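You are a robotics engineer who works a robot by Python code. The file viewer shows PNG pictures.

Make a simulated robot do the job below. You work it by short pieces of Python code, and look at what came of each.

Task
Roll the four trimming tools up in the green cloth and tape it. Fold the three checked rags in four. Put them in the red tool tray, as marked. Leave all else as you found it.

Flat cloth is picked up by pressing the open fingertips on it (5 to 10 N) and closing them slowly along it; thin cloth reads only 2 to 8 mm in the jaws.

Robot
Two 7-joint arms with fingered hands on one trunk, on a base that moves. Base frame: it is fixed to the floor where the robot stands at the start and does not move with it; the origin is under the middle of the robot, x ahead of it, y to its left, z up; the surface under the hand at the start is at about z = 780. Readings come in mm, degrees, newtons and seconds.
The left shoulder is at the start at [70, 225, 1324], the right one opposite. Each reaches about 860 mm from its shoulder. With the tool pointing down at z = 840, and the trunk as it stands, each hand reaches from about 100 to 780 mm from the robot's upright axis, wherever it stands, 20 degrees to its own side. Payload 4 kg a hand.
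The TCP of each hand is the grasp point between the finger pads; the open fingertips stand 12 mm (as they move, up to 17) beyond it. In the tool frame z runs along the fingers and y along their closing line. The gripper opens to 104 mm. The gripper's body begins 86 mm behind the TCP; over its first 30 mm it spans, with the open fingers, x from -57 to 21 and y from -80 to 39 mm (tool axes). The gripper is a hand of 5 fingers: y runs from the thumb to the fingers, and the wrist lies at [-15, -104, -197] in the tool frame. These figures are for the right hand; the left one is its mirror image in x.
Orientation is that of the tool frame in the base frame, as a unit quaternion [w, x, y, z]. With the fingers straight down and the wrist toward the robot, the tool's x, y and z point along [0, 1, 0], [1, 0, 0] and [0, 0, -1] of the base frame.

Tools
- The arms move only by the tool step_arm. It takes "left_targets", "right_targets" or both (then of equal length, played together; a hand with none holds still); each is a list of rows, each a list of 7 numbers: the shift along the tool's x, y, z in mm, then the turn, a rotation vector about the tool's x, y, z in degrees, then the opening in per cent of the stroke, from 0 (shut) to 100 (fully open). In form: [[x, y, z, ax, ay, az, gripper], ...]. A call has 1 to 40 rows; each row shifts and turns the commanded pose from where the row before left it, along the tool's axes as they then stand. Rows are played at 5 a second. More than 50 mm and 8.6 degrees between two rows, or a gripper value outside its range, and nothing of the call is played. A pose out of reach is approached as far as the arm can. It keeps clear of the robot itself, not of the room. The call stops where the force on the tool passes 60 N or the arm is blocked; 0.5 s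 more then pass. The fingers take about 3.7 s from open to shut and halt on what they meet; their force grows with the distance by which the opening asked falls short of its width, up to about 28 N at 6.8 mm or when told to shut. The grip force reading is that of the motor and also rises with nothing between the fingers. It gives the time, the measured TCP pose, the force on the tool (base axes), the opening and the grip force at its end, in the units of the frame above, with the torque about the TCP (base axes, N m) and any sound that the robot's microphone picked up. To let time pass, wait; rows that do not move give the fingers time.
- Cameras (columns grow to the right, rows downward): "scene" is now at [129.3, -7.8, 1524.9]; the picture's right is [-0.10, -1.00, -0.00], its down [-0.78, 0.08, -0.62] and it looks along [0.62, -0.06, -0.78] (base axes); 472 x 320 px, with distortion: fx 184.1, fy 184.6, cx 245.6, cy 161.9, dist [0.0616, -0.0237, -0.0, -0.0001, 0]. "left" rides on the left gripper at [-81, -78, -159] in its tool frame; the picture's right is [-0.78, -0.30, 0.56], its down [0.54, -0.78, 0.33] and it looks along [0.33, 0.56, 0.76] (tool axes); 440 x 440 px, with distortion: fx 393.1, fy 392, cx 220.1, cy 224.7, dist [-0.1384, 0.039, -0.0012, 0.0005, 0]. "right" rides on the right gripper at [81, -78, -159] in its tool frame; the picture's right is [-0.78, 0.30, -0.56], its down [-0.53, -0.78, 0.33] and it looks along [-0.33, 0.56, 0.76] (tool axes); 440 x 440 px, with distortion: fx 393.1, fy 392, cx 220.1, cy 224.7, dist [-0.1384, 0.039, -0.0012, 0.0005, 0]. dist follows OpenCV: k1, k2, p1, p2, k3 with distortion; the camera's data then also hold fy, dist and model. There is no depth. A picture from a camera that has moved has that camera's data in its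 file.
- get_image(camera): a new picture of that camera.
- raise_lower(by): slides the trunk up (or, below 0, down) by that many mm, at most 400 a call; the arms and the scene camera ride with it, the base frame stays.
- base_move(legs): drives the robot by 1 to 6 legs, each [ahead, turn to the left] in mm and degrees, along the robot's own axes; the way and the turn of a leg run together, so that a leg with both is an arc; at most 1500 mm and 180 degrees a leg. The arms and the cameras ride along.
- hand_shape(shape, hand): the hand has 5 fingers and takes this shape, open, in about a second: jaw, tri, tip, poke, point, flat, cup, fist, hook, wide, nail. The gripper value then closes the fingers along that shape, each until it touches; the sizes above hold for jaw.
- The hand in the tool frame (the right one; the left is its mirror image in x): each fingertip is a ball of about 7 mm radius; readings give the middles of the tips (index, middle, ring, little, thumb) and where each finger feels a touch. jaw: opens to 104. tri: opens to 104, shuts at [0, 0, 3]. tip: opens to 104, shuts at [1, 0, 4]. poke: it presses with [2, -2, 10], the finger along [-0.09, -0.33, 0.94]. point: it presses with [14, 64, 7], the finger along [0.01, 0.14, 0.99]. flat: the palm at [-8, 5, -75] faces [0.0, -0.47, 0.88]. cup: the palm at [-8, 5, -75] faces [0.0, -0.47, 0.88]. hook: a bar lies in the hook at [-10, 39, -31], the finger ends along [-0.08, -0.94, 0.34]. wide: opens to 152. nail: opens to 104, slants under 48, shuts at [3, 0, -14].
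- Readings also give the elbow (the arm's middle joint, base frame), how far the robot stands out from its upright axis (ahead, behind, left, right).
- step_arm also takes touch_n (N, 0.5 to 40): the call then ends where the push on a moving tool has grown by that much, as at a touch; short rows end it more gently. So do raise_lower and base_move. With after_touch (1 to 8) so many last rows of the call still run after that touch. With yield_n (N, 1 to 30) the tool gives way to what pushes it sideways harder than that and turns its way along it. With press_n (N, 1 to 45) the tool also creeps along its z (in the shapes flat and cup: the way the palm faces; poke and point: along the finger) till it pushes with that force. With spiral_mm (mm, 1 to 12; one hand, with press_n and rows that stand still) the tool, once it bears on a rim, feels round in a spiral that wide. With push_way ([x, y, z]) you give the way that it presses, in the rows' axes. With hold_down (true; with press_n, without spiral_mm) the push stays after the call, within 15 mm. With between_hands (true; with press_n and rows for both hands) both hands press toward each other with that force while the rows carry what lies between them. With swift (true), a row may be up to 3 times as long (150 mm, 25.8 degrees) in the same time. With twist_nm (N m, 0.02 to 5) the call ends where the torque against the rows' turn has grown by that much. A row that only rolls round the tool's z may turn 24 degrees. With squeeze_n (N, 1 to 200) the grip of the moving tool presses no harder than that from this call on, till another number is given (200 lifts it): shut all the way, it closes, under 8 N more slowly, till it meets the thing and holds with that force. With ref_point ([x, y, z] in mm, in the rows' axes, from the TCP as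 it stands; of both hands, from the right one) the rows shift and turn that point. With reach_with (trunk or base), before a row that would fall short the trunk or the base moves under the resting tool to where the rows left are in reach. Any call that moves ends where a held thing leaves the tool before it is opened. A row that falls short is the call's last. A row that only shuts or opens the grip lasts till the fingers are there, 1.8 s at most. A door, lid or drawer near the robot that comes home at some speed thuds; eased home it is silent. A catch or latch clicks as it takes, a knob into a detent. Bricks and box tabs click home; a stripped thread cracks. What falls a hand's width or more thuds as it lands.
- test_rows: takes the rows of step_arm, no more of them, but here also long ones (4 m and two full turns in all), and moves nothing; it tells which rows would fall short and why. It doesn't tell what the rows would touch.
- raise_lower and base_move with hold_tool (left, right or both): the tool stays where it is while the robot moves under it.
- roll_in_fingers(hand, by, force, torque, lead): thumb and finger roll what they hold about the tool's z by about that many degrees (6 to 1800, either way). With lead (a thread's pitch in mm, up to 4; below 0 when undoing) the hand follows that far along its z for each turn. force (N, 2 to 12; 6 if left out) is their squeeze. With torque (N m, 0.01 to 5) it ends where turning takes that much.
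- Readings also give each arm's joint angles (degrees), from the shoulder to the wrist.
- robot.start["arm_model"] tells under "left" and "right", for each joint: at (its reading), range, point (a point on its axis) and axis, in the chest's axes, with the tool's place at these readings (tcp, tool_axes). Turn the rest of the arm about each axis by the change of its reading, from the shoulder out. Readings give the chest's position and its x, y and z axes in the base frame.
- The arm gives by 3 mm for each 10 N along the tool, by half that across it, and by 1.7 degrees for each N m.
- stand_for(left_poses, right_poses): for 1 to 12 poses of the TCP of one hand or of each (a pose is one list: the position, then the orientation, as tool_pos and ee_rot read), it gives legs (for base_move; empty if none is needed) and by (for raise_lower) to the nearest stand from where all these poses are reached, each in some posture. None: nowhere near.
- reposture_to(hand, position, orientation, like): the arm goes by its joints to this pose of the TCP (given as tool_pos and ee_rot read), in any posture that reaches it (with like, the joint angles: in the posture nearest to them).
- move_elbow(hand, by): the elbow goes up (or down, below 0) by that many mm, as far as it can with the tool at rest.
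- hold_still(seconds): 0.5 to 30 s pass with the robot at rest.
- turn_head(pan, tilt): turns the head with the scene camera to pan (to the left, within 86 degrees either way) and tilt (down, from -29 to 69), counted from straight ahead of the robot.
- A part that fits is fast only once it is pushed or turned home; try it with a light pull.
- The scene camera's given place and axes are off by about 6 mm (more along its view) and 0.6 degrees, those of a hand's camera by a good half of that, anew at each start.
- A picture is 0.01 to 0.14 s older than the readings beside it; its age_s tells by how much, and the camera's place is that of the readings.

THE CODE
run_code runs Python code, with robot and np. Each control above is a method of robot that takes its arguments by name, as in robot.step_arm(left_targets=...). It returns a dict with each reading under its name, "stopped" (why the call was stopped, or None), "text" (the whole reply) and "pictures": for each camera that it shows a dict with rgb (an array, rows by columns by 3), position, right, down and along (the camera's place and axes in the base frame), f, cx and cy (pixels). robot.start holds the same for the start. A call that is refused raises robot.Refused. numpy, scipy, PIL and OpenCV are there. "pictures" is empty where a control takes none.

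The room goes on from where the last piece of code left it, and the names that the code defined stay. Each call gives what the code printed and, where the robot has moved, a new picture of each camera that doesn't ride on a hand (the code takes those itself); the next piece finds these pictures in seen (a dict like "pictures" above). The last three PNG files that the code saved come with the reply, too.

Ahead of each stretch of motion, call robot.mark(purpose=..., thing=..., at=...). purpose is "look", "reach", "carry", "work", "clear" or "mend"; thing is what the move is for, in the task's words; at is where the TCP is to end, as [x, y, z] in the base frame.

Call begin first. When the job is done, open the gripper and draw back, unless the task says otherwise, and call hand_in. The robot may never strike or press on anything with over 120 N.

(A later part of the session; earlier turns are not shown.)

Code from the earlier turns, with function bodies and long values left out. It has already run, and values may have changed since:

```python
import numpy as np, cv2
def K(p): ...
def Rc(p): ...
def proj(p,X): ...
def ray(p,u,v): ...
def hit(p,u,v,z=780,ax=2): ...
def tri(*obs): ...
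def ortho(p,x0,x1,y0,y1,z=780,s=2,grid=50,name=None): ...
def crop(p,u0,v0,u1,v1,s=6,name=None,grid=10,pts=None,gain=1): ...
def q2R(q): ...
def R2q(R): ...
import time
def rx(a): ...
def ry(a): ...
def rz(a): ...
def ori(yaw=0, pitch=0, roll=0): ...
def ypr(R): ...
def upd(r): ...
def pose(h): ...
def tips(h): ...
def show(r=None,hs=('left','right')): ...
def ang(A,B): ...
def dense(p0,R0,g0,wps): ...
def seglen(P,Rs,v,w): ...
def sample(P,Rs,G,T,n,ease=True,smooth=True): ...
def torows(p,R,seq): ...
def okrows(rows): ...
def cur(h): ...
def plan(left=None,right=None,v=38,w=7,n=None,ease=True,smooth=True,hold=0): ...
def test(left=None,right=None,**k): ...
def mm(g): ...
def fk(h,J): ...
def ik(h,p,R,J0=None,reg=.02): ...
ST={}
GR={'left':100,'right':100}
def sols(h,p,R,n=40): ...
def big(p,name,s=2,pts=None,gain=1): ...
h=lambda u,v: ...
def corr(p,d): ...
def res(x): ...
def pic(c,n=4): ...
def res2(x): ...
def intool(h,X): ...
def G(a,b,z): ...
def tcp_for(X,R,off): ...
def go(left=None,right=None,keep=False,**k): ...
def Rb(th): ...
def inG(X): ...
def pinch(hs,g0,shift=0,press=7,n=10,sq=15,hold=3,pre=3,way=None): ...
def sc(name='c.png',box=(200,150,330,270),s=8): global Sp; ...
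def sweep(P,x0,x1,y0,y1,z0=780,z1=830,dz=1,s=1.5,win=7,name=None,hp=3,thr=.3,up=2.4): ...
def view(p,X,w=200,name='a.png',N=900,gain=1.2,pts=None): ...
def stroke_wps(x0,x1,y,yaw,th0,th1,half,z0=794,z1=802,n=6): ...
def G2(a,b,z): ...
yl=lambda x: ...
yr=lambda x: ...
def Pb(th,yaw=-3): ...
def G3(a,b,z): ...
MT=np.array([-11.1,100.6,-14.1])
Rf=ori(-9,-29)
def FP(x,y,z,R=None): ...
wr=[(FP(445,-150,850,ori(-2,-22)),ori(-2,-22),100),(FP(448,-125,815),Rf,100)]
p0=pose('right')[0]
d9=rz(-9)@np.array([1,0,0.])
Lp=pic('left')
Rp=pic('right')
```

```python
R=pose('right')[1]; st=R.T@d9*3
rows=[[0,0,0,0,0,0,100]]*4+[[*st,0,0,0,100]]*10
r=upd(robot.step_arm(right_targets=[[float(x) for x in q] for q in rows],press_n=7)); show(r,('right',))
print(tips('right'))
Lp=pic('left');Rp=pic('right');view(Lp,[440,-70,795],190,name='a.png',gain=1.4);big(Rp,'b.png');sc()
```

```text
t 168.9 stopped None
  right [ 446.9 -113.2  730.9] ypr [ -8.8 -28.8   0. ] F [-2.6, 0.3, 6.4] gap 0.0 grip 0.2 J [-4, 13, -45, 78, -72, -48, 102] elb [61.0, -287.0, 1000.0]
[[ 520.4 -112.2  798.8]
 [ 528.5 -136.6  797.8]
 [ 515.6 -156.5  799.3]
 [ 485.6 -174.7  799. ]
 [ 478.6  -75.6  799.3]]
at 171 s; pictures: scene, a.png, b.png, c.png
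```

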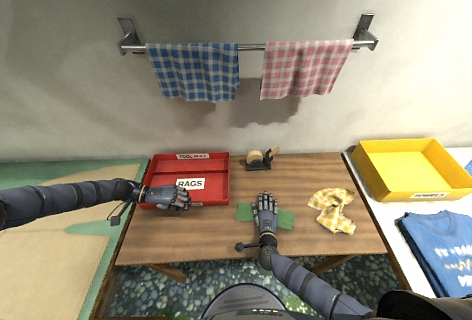

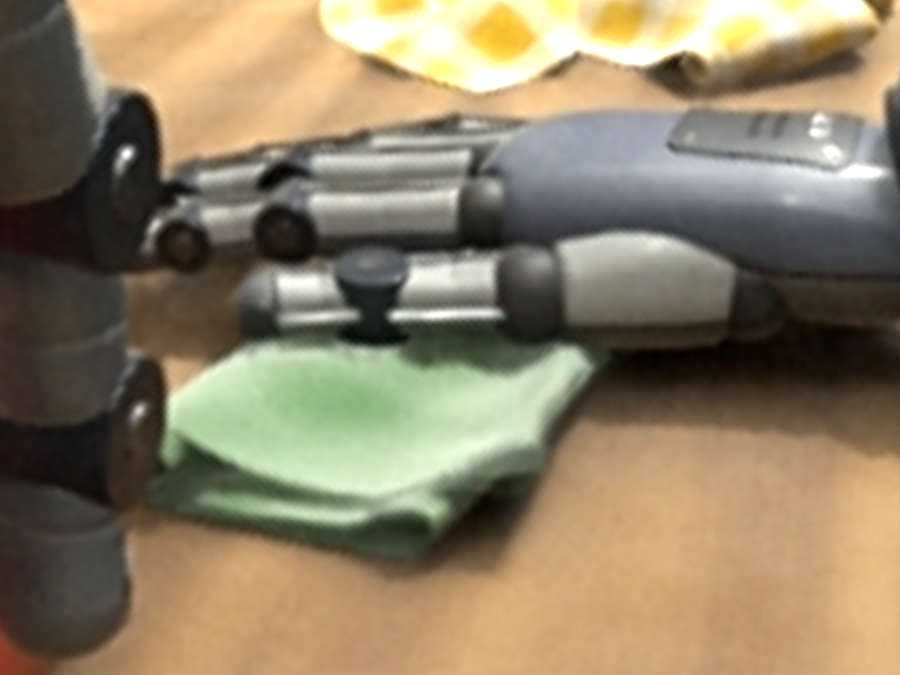

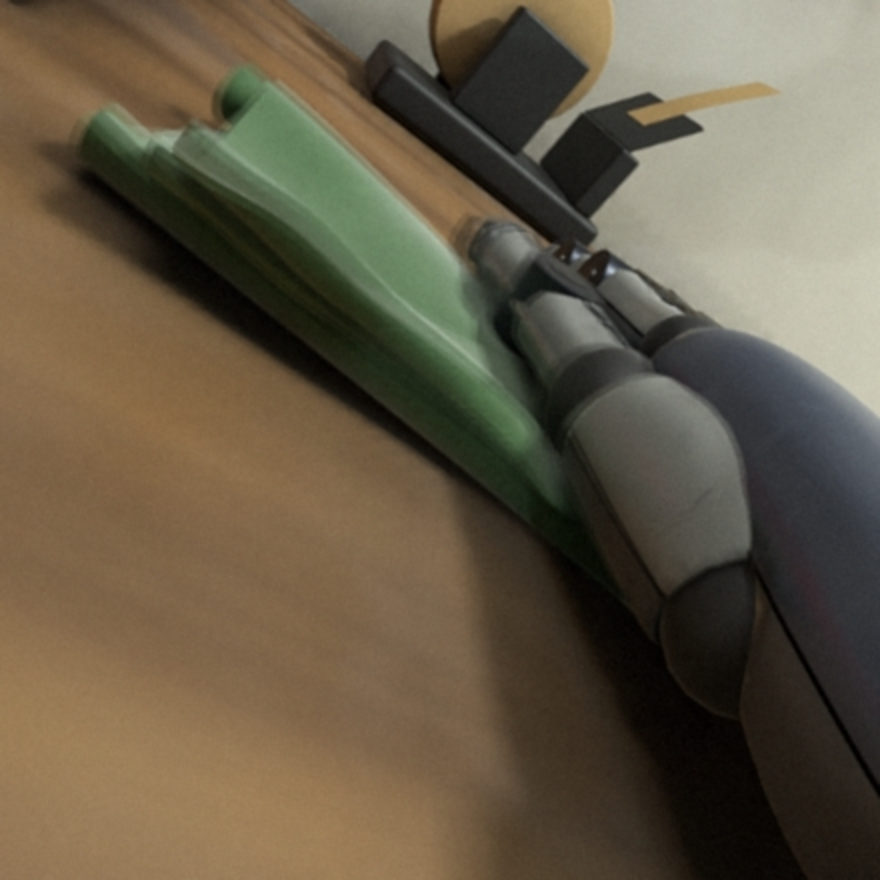

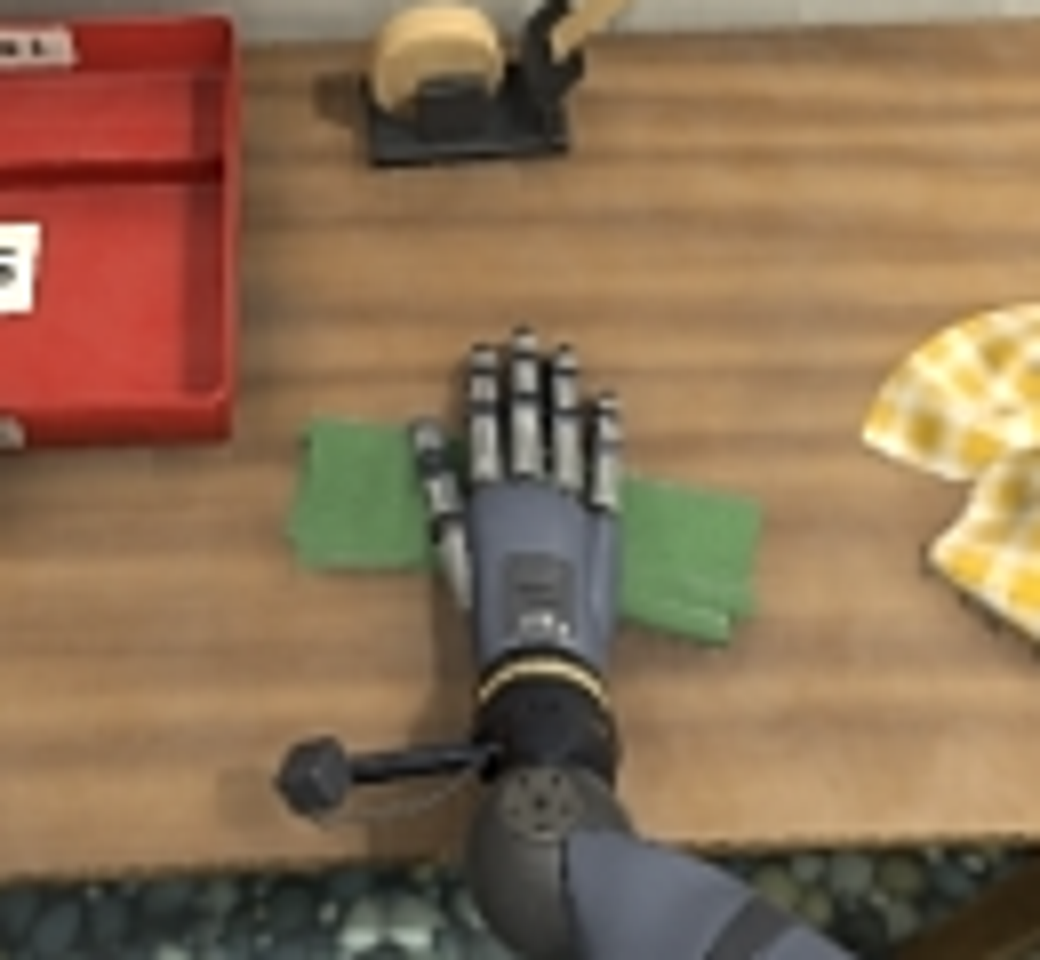

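```python
Lp=pic('left',6);Rp=pic('right',6);Sp=pic('scene',6);view(Lp,[450,-60,795],150,name='a.png',gain=1.4);view(Rp,[440,-60,795],200,name='b.png',gain=1.6);ortho(Sp,330,530,-270,30,z=792,s=3.5,name='c.png',grid=20)
r=robot.test_rows(right_targets=[[0,0,0,0,0,0,100]]);print(r['text'])
```

```text
every row is in reach
right fingertips at the last pose, as now bent (base frame): [[520.0, -114.0, 796.0], [528.0, -138.0, 796.0], [515.0, -158.0, 797.0], [485.0, -176.0, 797.0], [479.0, -77.0, 797.0]]
at 171 s; pictures: scene, a.png, b.png, c.png
```

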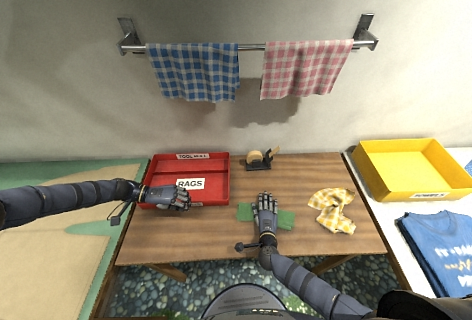

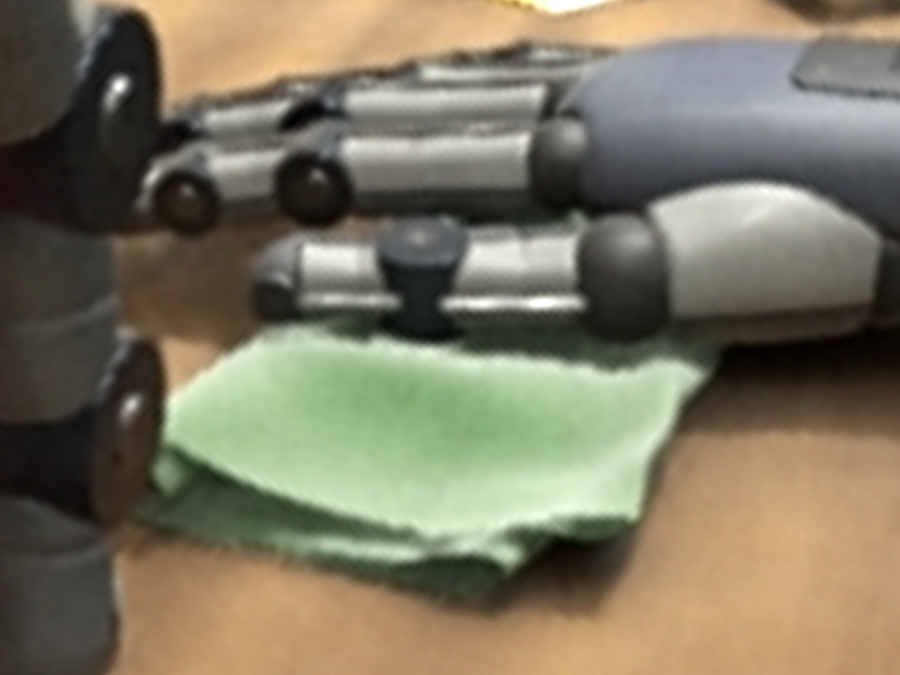

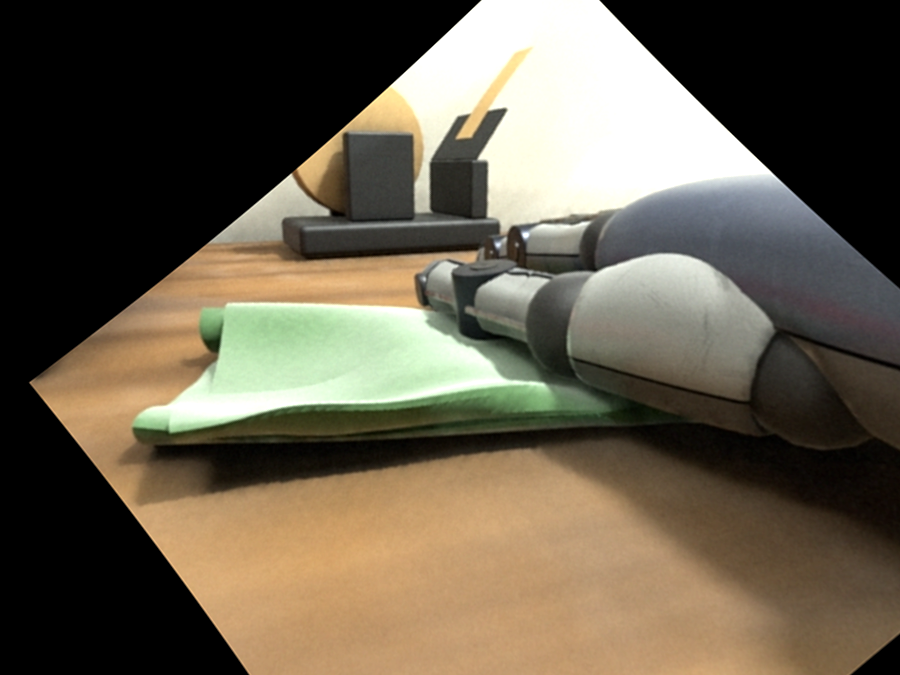

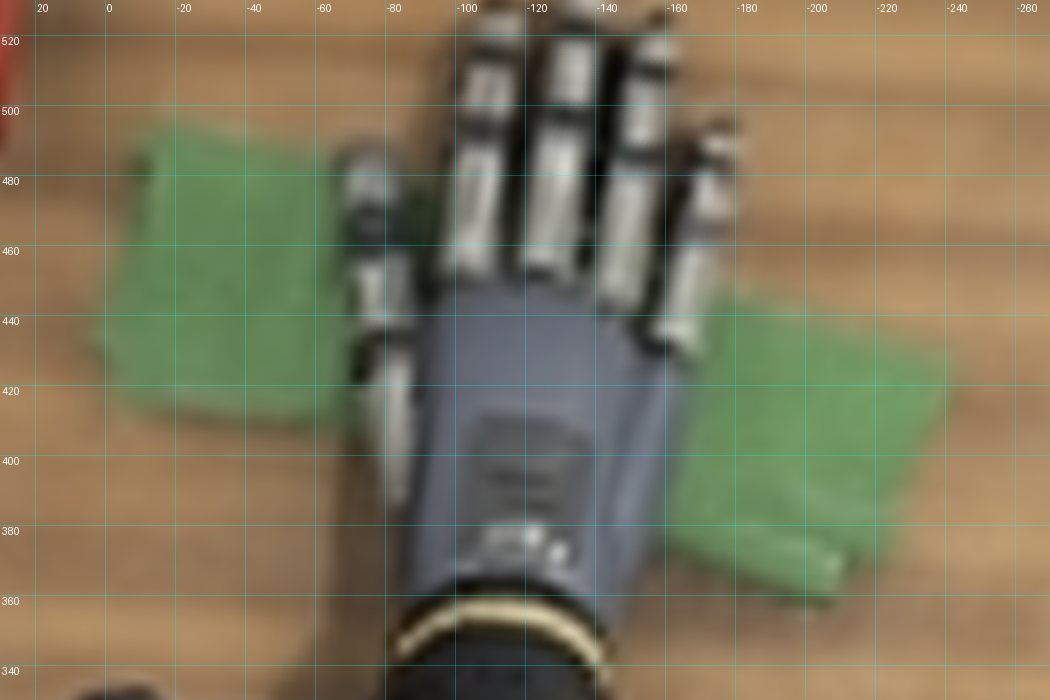

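```python
Rp=pic('right',16)
view(Rp,[420,-25,792],70,name='a.png',gain=2.0);view(Rp,[410,-70,792],70,name='b.png',gain=2.4)
print(Rp['position'])
```

```text
[319.7  -9.1 831.3]
at 171 s; pictures: a.png, b.png
```

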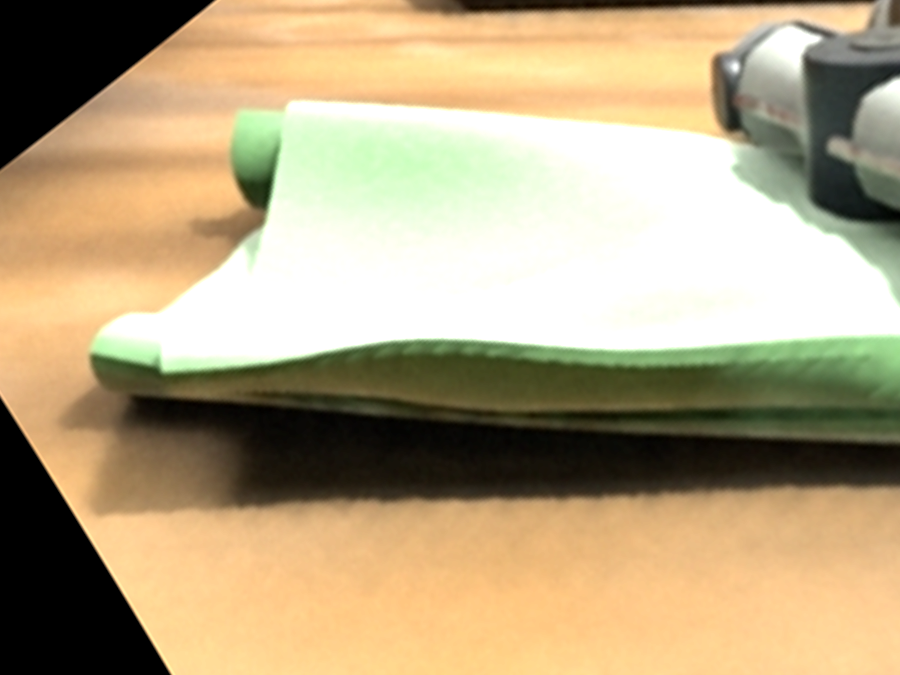

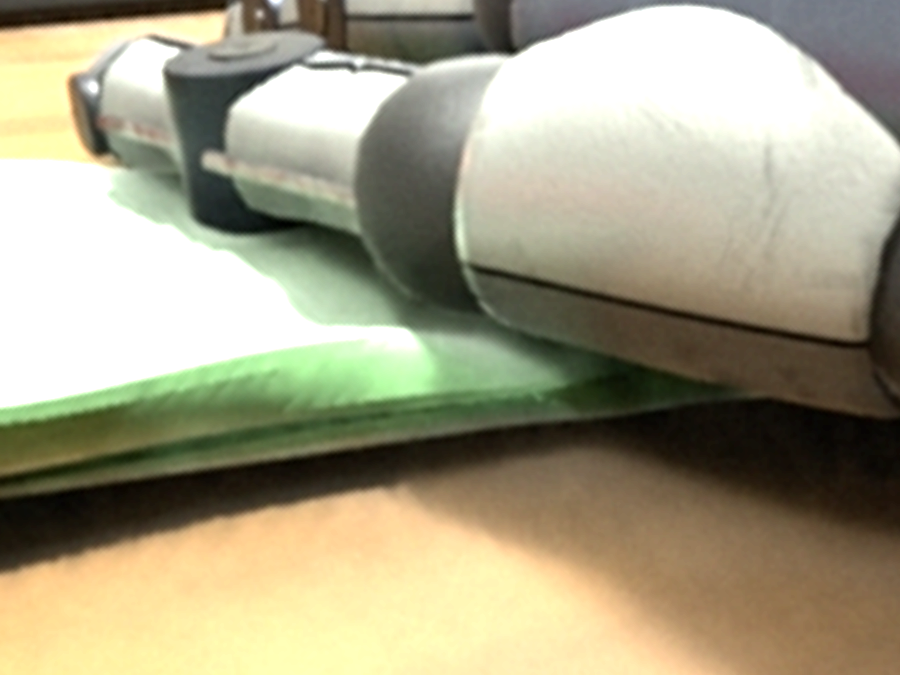

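```python
TT=np.array([45.9,53.6,-46.6]); Rf=ori(-21,-28.5); d17=rz(-17)@np.array([1,0,0.])
def TP(x,y,z): return np.array([x,y,z])-Rf@TT
p0,R0_=pose('right')
wr=[(p0+[-2,-2,14],R0_,100),(TP(462,-112,820),Rf,100),(TP(457,-123,816),Rf,100),(TP(456,-123,803),Rf,100)]
t=test(right=wr+[(TP(456,-123,800)+85*d17,Rf,100)],v=12,w=4)
if 'every row' in t['text']:
    robot.mark(purpose='work',thing='green roll: roll it on',at=(TP(456,-123,801)+85*d17).tolist())
    r=go(right=wr,v=12,w=4)
    R=pose('right')[1]; st=R.T@d17*3
    rows=[[0,0,0,0,0,0,100]]*4+[[*st,0,0,0,100]]*14+[[0,0,0,0,0,0,100]]*2
    r=upd(robot.step_arm(right_targets=[[float(x) for x in q] for q in rows],press_n=7)); show(r,('right',))
    print(tips('right'))
    time.sleep(1)
    Lp=pic('left',6);Rp=pic('right',6);Sp=pic('scene',6);view(Lp,[460,-70,795],170,name='a.png',gain=1.4);view(Rp,[470,-70,795],200,name='b.png',gain=1.4);ortho(Sp,340,560,-270,30,z=792,s=3.5,name='c.png',grid=20)
```

```text
18 rows: every row is in reach
right fingertips at the last pose, as now bent (base frame): [[600.0, -202.0, 793.0], [602.0, -227.0, 793.0], [585.0, -245.0, 794.0], [553.0, -256.0, 794.0], [567.0, -157.0, 794.0]]
t 172.9 stopped None
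  right [ 416.1 -157.3  736.3] ypr [-21.5 -28.6   0.4] F [-2.4, -3.8, 3.6] gap 0.0 grip 0.1 J [-10, 13, -41, 82, -72, -56, 104] elb [29.0, -285.0, 1003.0]
t 177.5 stopped None
  right [ 456.2 -168.7  736.1] ypr [-21.4 -28.6   0.6] F [-0.4, 0.5, 6.3] gap 0.0 grip 0.0 J [-5, 12, -39, 78, -69, -53, 102] elb [56.0, -283.0, 1000.0]
   * left_mean force: [-0.86, 0.69, 0.66]
   * right_mean force: [-0.53, 0.01, 6.16]
[[ 528.3 -184.2  803.8]
 [ 531.1 -209.7  802.5]
 [ 514.2 -226.4  803.9]
 [ 480.9 -237.8  803.5]
 [ 496.  -140.5  803.7]]
at 177 s; pictures: scene, a.png, b.png, c.png
```

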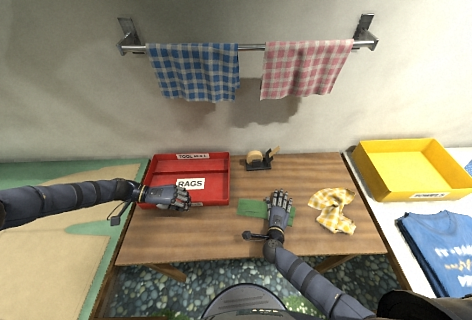

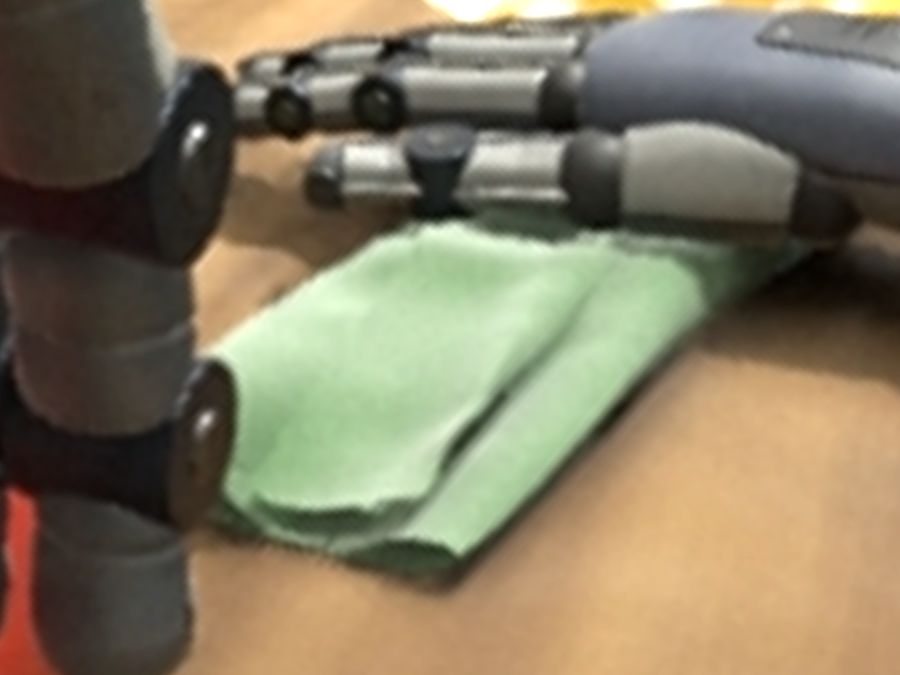

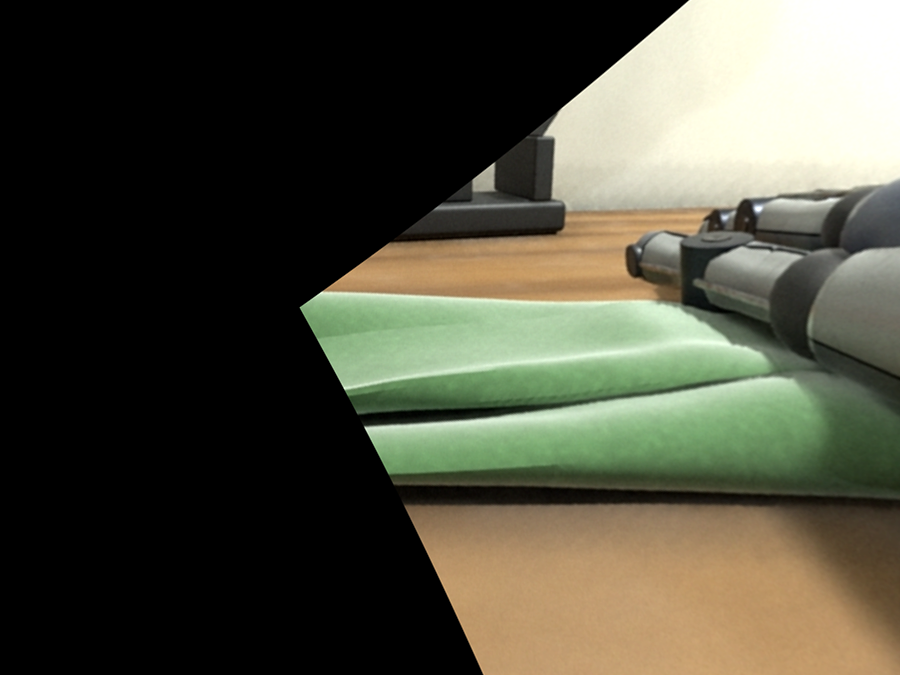

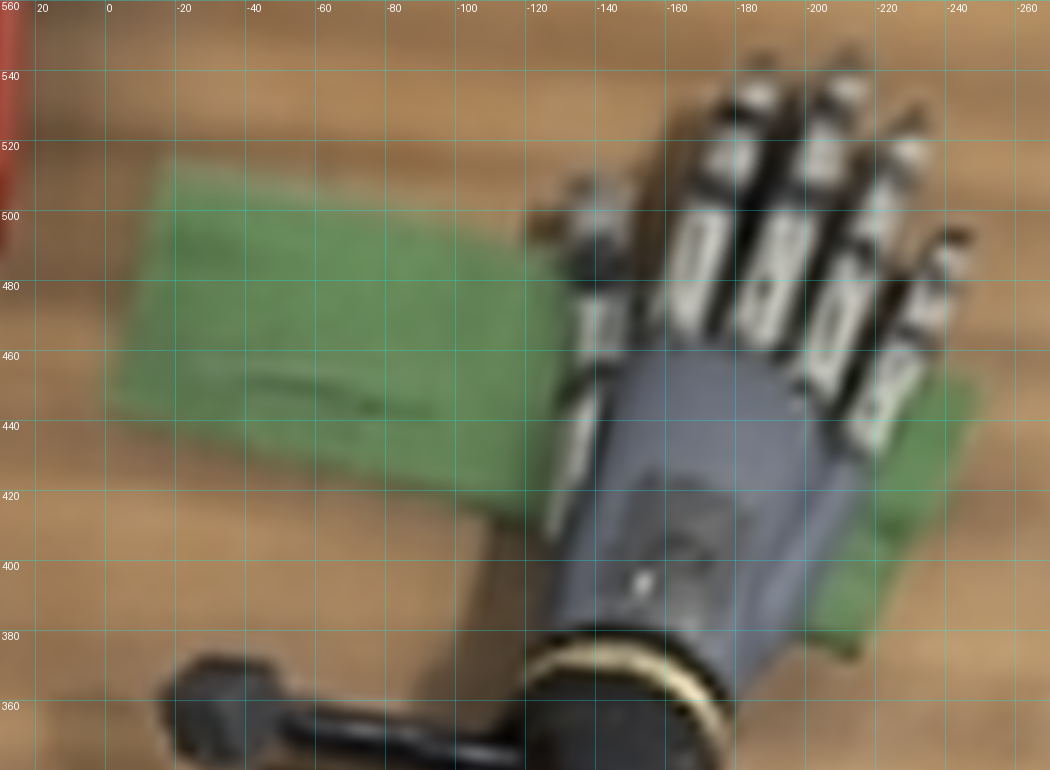

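```python
R=pose('right')[1]; st=R.T@d17*3
rows=[[*st,0,0,0,100]]*16+[[0,0,0,0,0,0,100]]*2
r=upd(robot.step_arm(right_targets=[[float(x) for x in q] for q in rows],press_n=6)); show(r,('right',))
print(tips('right'))
time.sleep(1)
Lp=pic('left',6);Rp=pic('right',6);Sp=pic('scene',6);view(Lp,[480,-70,795],170,name='a.png',gain=1.4);view(Rp,[480,-110,795],160,name='b.png',gain=1.4);ortho(Sp,360,580,-270,30,z=792,s=3.5,name='c.png',grid=20)
```

```text
t 181.6 stopped None
  right [ 501.5 -183.8  736.8] ypr [-21.6 -28.5   0.7] F [-1.3, -1.2, 6.2] gap 0.0 grip 0.1 J [0, 12, -37, 73, -66, -49, 101] elb [88.0, -280.0, 1000.0]
   * left_mean force: [-0.82, 0.7, 0.61]
   * right_mean force: [-1.43, -0.95, 5.91]
[[ 573.7 -199.6  804.4]
 [ 576.3 -225.1  803.1]
 [ 559.4 -241.8  804.4]
 [ 526.1 -253.1  804. ]
 [ 541.5 -158.7  805.7]]
at 182 s; pictures: scene, a.png, b.png, c.png
```

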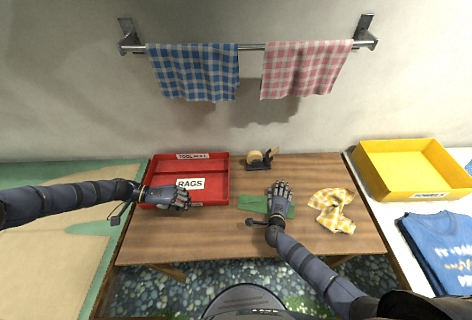

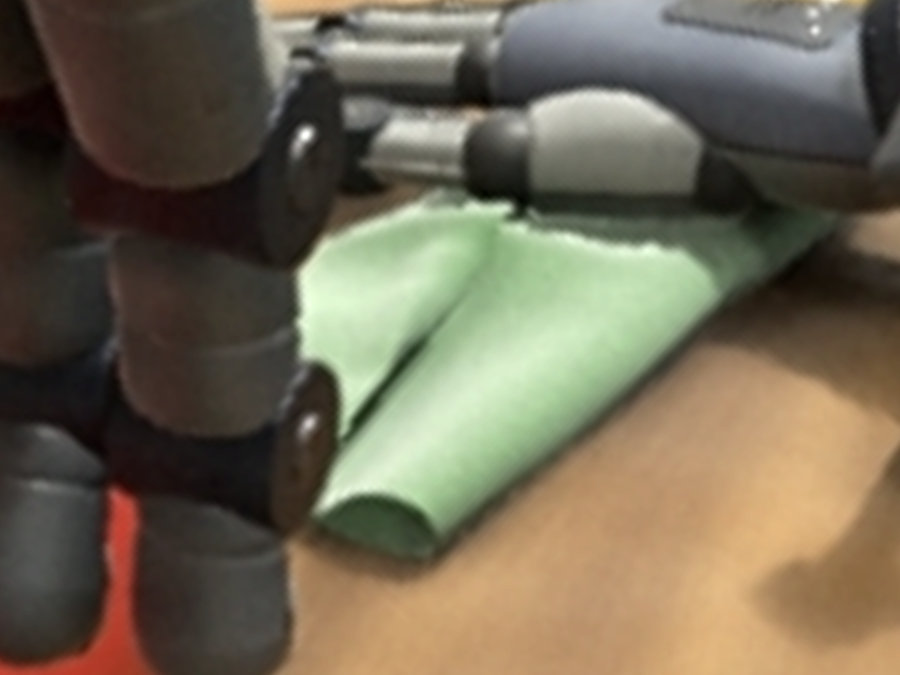

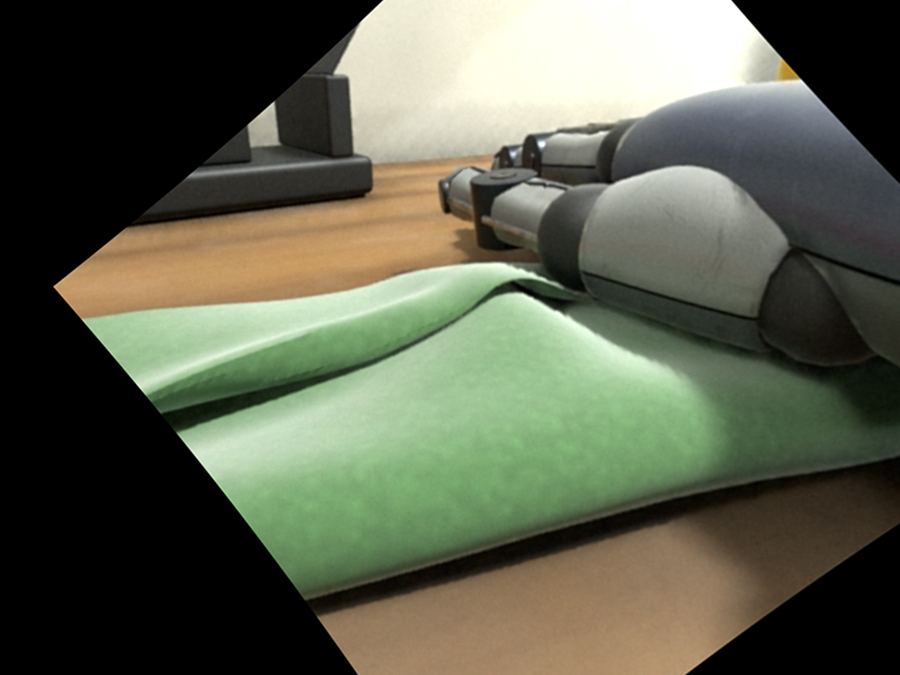

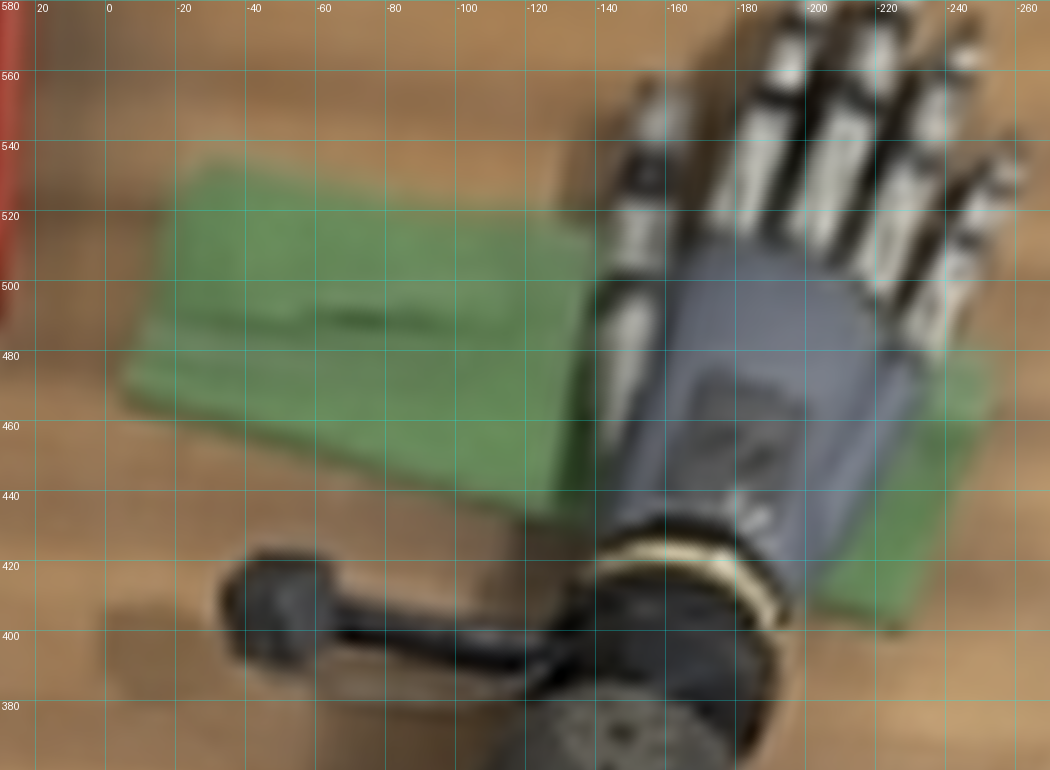

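```python
p0,R0_=pose('right')
robot.mark(purpose='clear',thing='green roll',at=[500,-230,900])
r=go(right=[(p0+[0,0,30],R0_,100),([490,-215,885],ori(5,-5),100)],v=25)
Lp=pic('left',6);Rp=pic('right',8);Sp=pic('scene',6);view(Lp,[480,-100,795],190,name='a.png',gain=1.4);ortho(Rp,360,580,-280,20,z=794,s=3.5,name='b.png',grid=20);ortho(Sp,360,580,-280,20,z=794,s=3.5,name='c.png',grid=20)
```

```text
t 184.0 stopped None
  right [ 489.8 -214.1  882.6] ypr [ 5.2 -4.6 -0.6] F [-2.3, -0.2, -0.5] gap 0.0 grip 0.0 J [10, 41, -36, 111, 11, -60, 42] elb [129.0, -432.0, 1074.0]
at 184 s; pictures: scene, a.png, b.png, c.png
```

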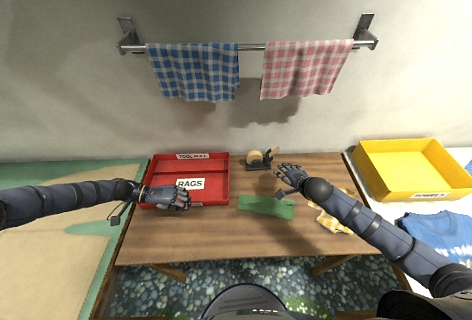

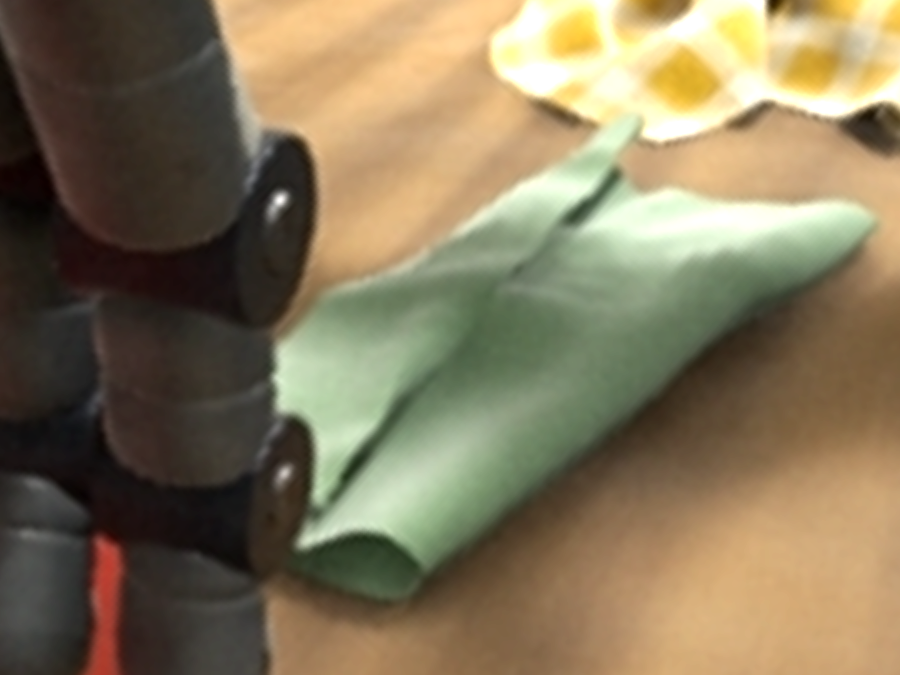

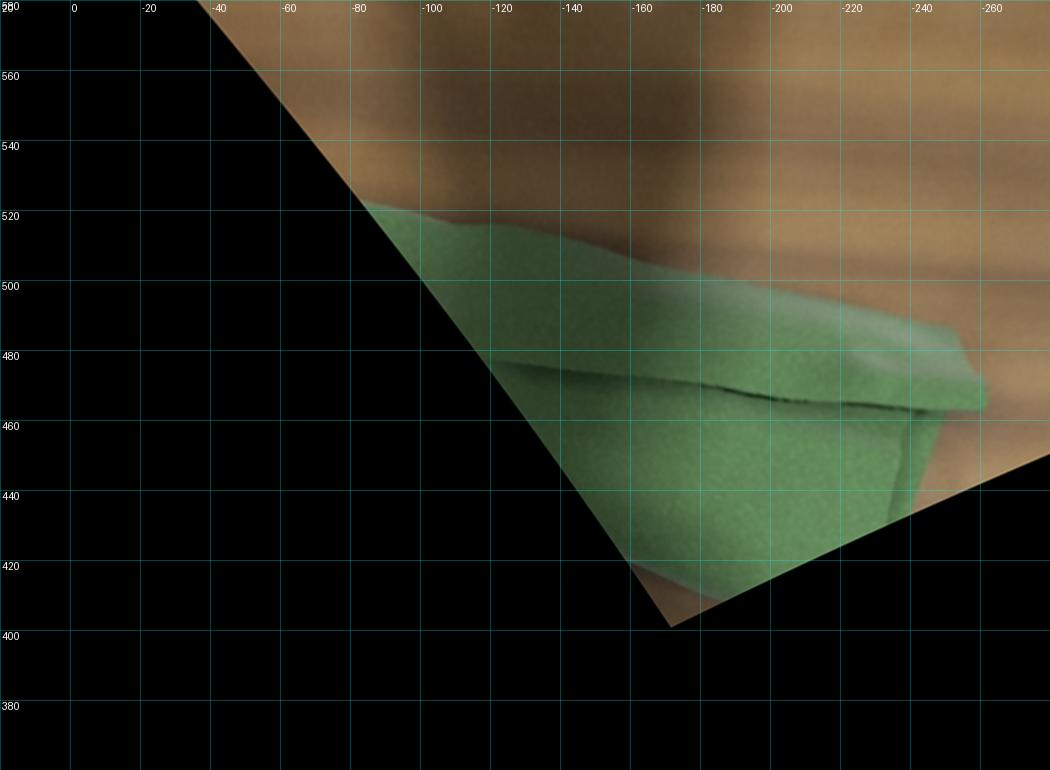

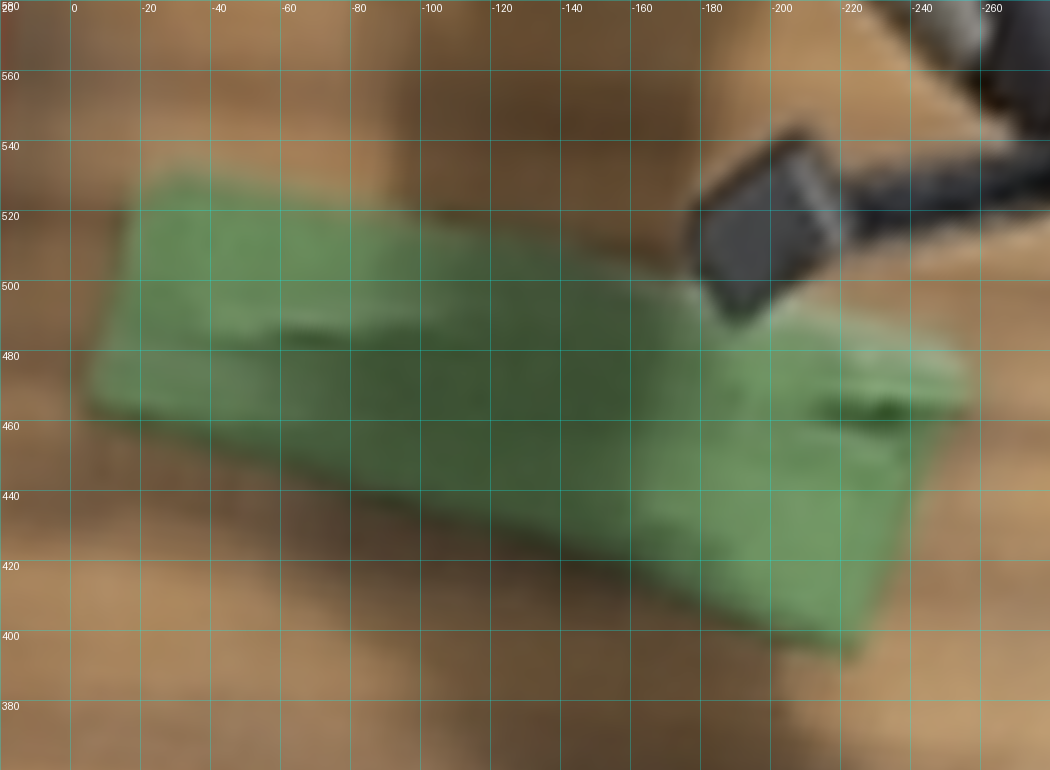

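```python
wr=[([482,-325,865],ori(82,-38),20)]
t=test(right=wr,v=30)
J,e=ik('right',np.array(wr[0][0],float),wr[0][1]); print(J,e,fk('right',J)[2])
if 'every row' in t['text']:
    robot.mark(purpose='look',thing='open end of the green roll',at=wr[0][0])
    r=upd(robot.hand_shape(shape='tip',hand='right')); GR['right']=100; print(ST['right_fingertips'])
    r=go(right=wr,v=30); print(ST['right_fingertips'])
    Rp=pic('right',10);view(Rp,[440,-240,792],140,name='a.png',gain=1.5);big(Rp,'b.png')
```

```text
14 rows: every row is in reach
right fingertips at the last pose, as now bent (base frame): [[479.0, -262.0, 941.0], [503.0, -254.0, 943.0], [524.0, -266.0, 942.0], [542.0, -295.0, 938.0], [445.0, -302.0, 935.0]]
[ 40.3  45.4 -68.9  35.1 -22.1  86.4  53. ] 0.08965483549948787 [[  69.8 -154.8 1325. ]
 [  69.8 -224.8 1325. ]
 [ 114.7 -295.2 1272. ]
 [ 233.8 -446.4 1142.7]
 [ 304.5 -485.7 1081.9]
 [ 468.3 -528.7  956.3]
 [ 475.7 -476.1  942. ]]
[[1.0, 59.6, 1.8], [-10.1, -2.9, -44.1], [-24.3, -7.2, -50.3], [-37.2, -8.2, -56.9], [7.6, -52.2, 4.5]]
t 189.2 stopped None
  right [ 482.2 -324.7  864.8] ypr [ 82.5 -38.2  -0.3] F [0.5, -1.0, -0.8] gap 19.9 grip 0.0 J [29, 37, -22, 34, 118, -95, -118] elb [218.0, -416.0, 1100.0]
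[[0.5, 14.6, 3.3], [-8.9, -4.3, -47.8], [-24.7, -6.7, -56.2], [-36.0, -8.2, -61.0], [0.0, -15.4, 2.0]]
at 189 s; pictures: scene, a.png, b.png
```

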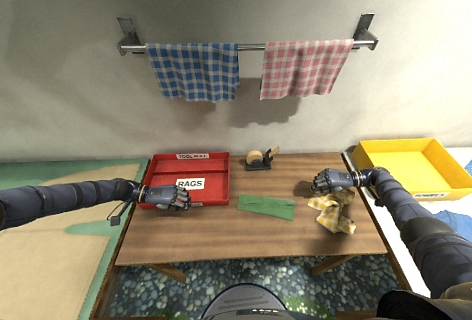

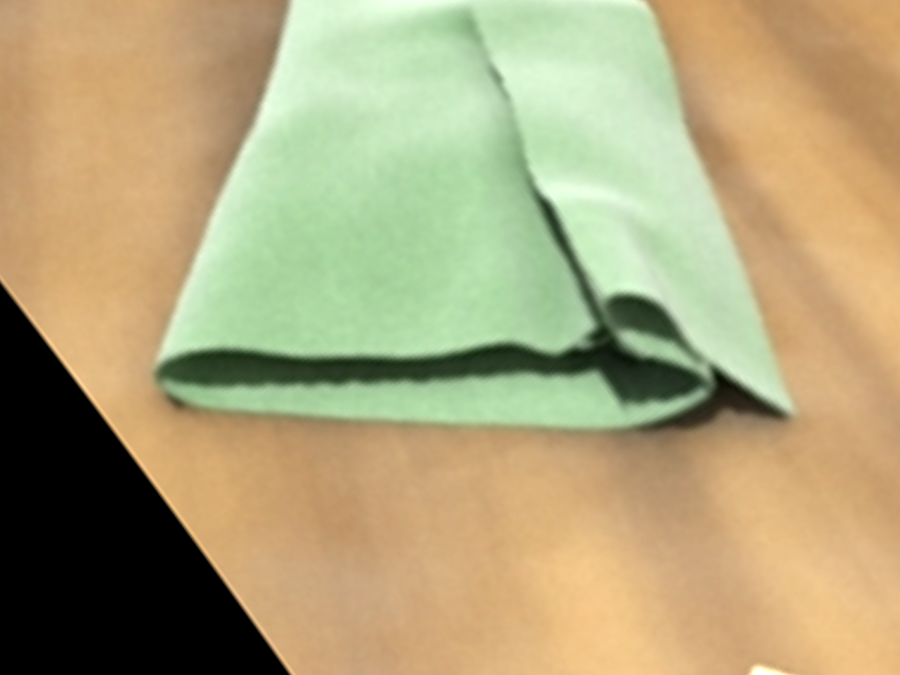

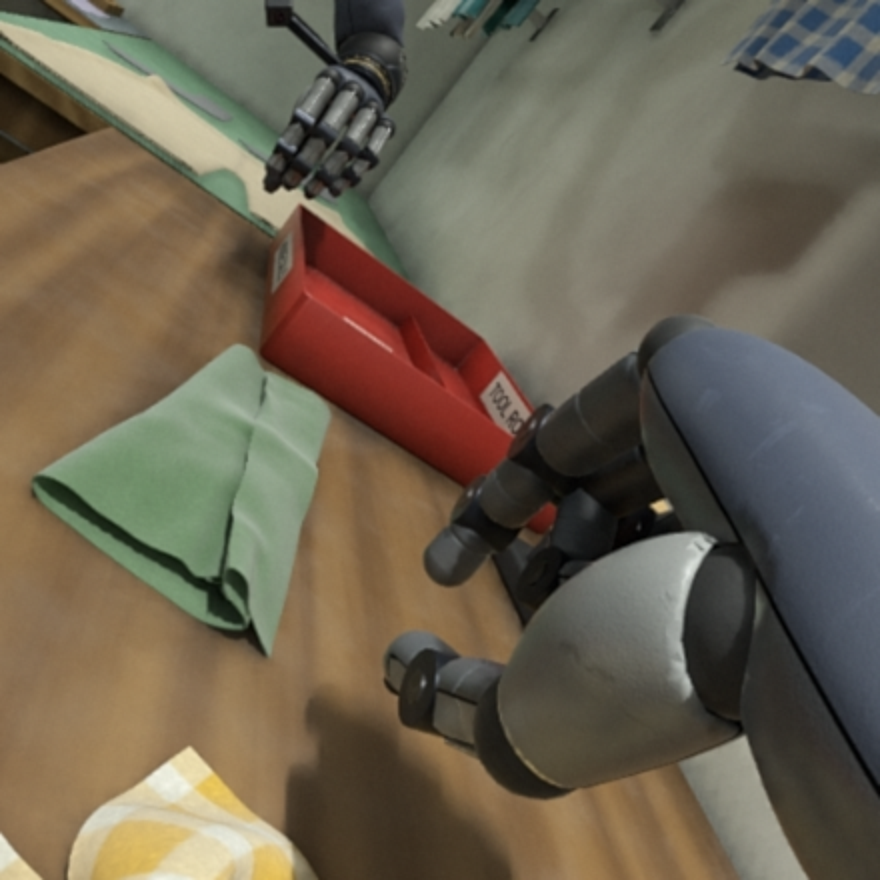

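```python
Sp=pic('scene',12)
crop(Sp,230,188,302,226,s=16,name='a.png',grid=5)
crop(Rp,0,150,190,345,s=5,name='b.png',grid=10,gain=1.5)
for n,uv in {'corner':(135,328),'loop':(115,284),'farbend':(123,312),'nearbend':(16,243)}.items():
    print(n,[hit(Rp,*uv,z=z).round(0).tolist()[:2] for z in(782,787,792,797,802,807)])
```

```text
corner [[491.0, -259.0], [487.0, -266.0], [484.0, -273.0], [480.0, -279.0], [477.0, -286.0], [473.0, -293.0]]
loop [[474.0, -219.0], [471.0, -227.0], [468.0, -235.0], [465.0, -243.0], [462.0, -251.0], [459.0, -259.0]]
farbend [[481.0, -248.0], [478.0, -255.0], [475.0, -262.0], [471.0, -269.0], [468.0, -276.0], [465.0, -283.0]]
nearbend [[397.0, -228.0], [396.0, -236.0], [395.0, -244.0], [395.0, -251.0], [394.0, -259.0], [394.0, -266.0]]
at 189 s; pictures: a.png, b.png
```

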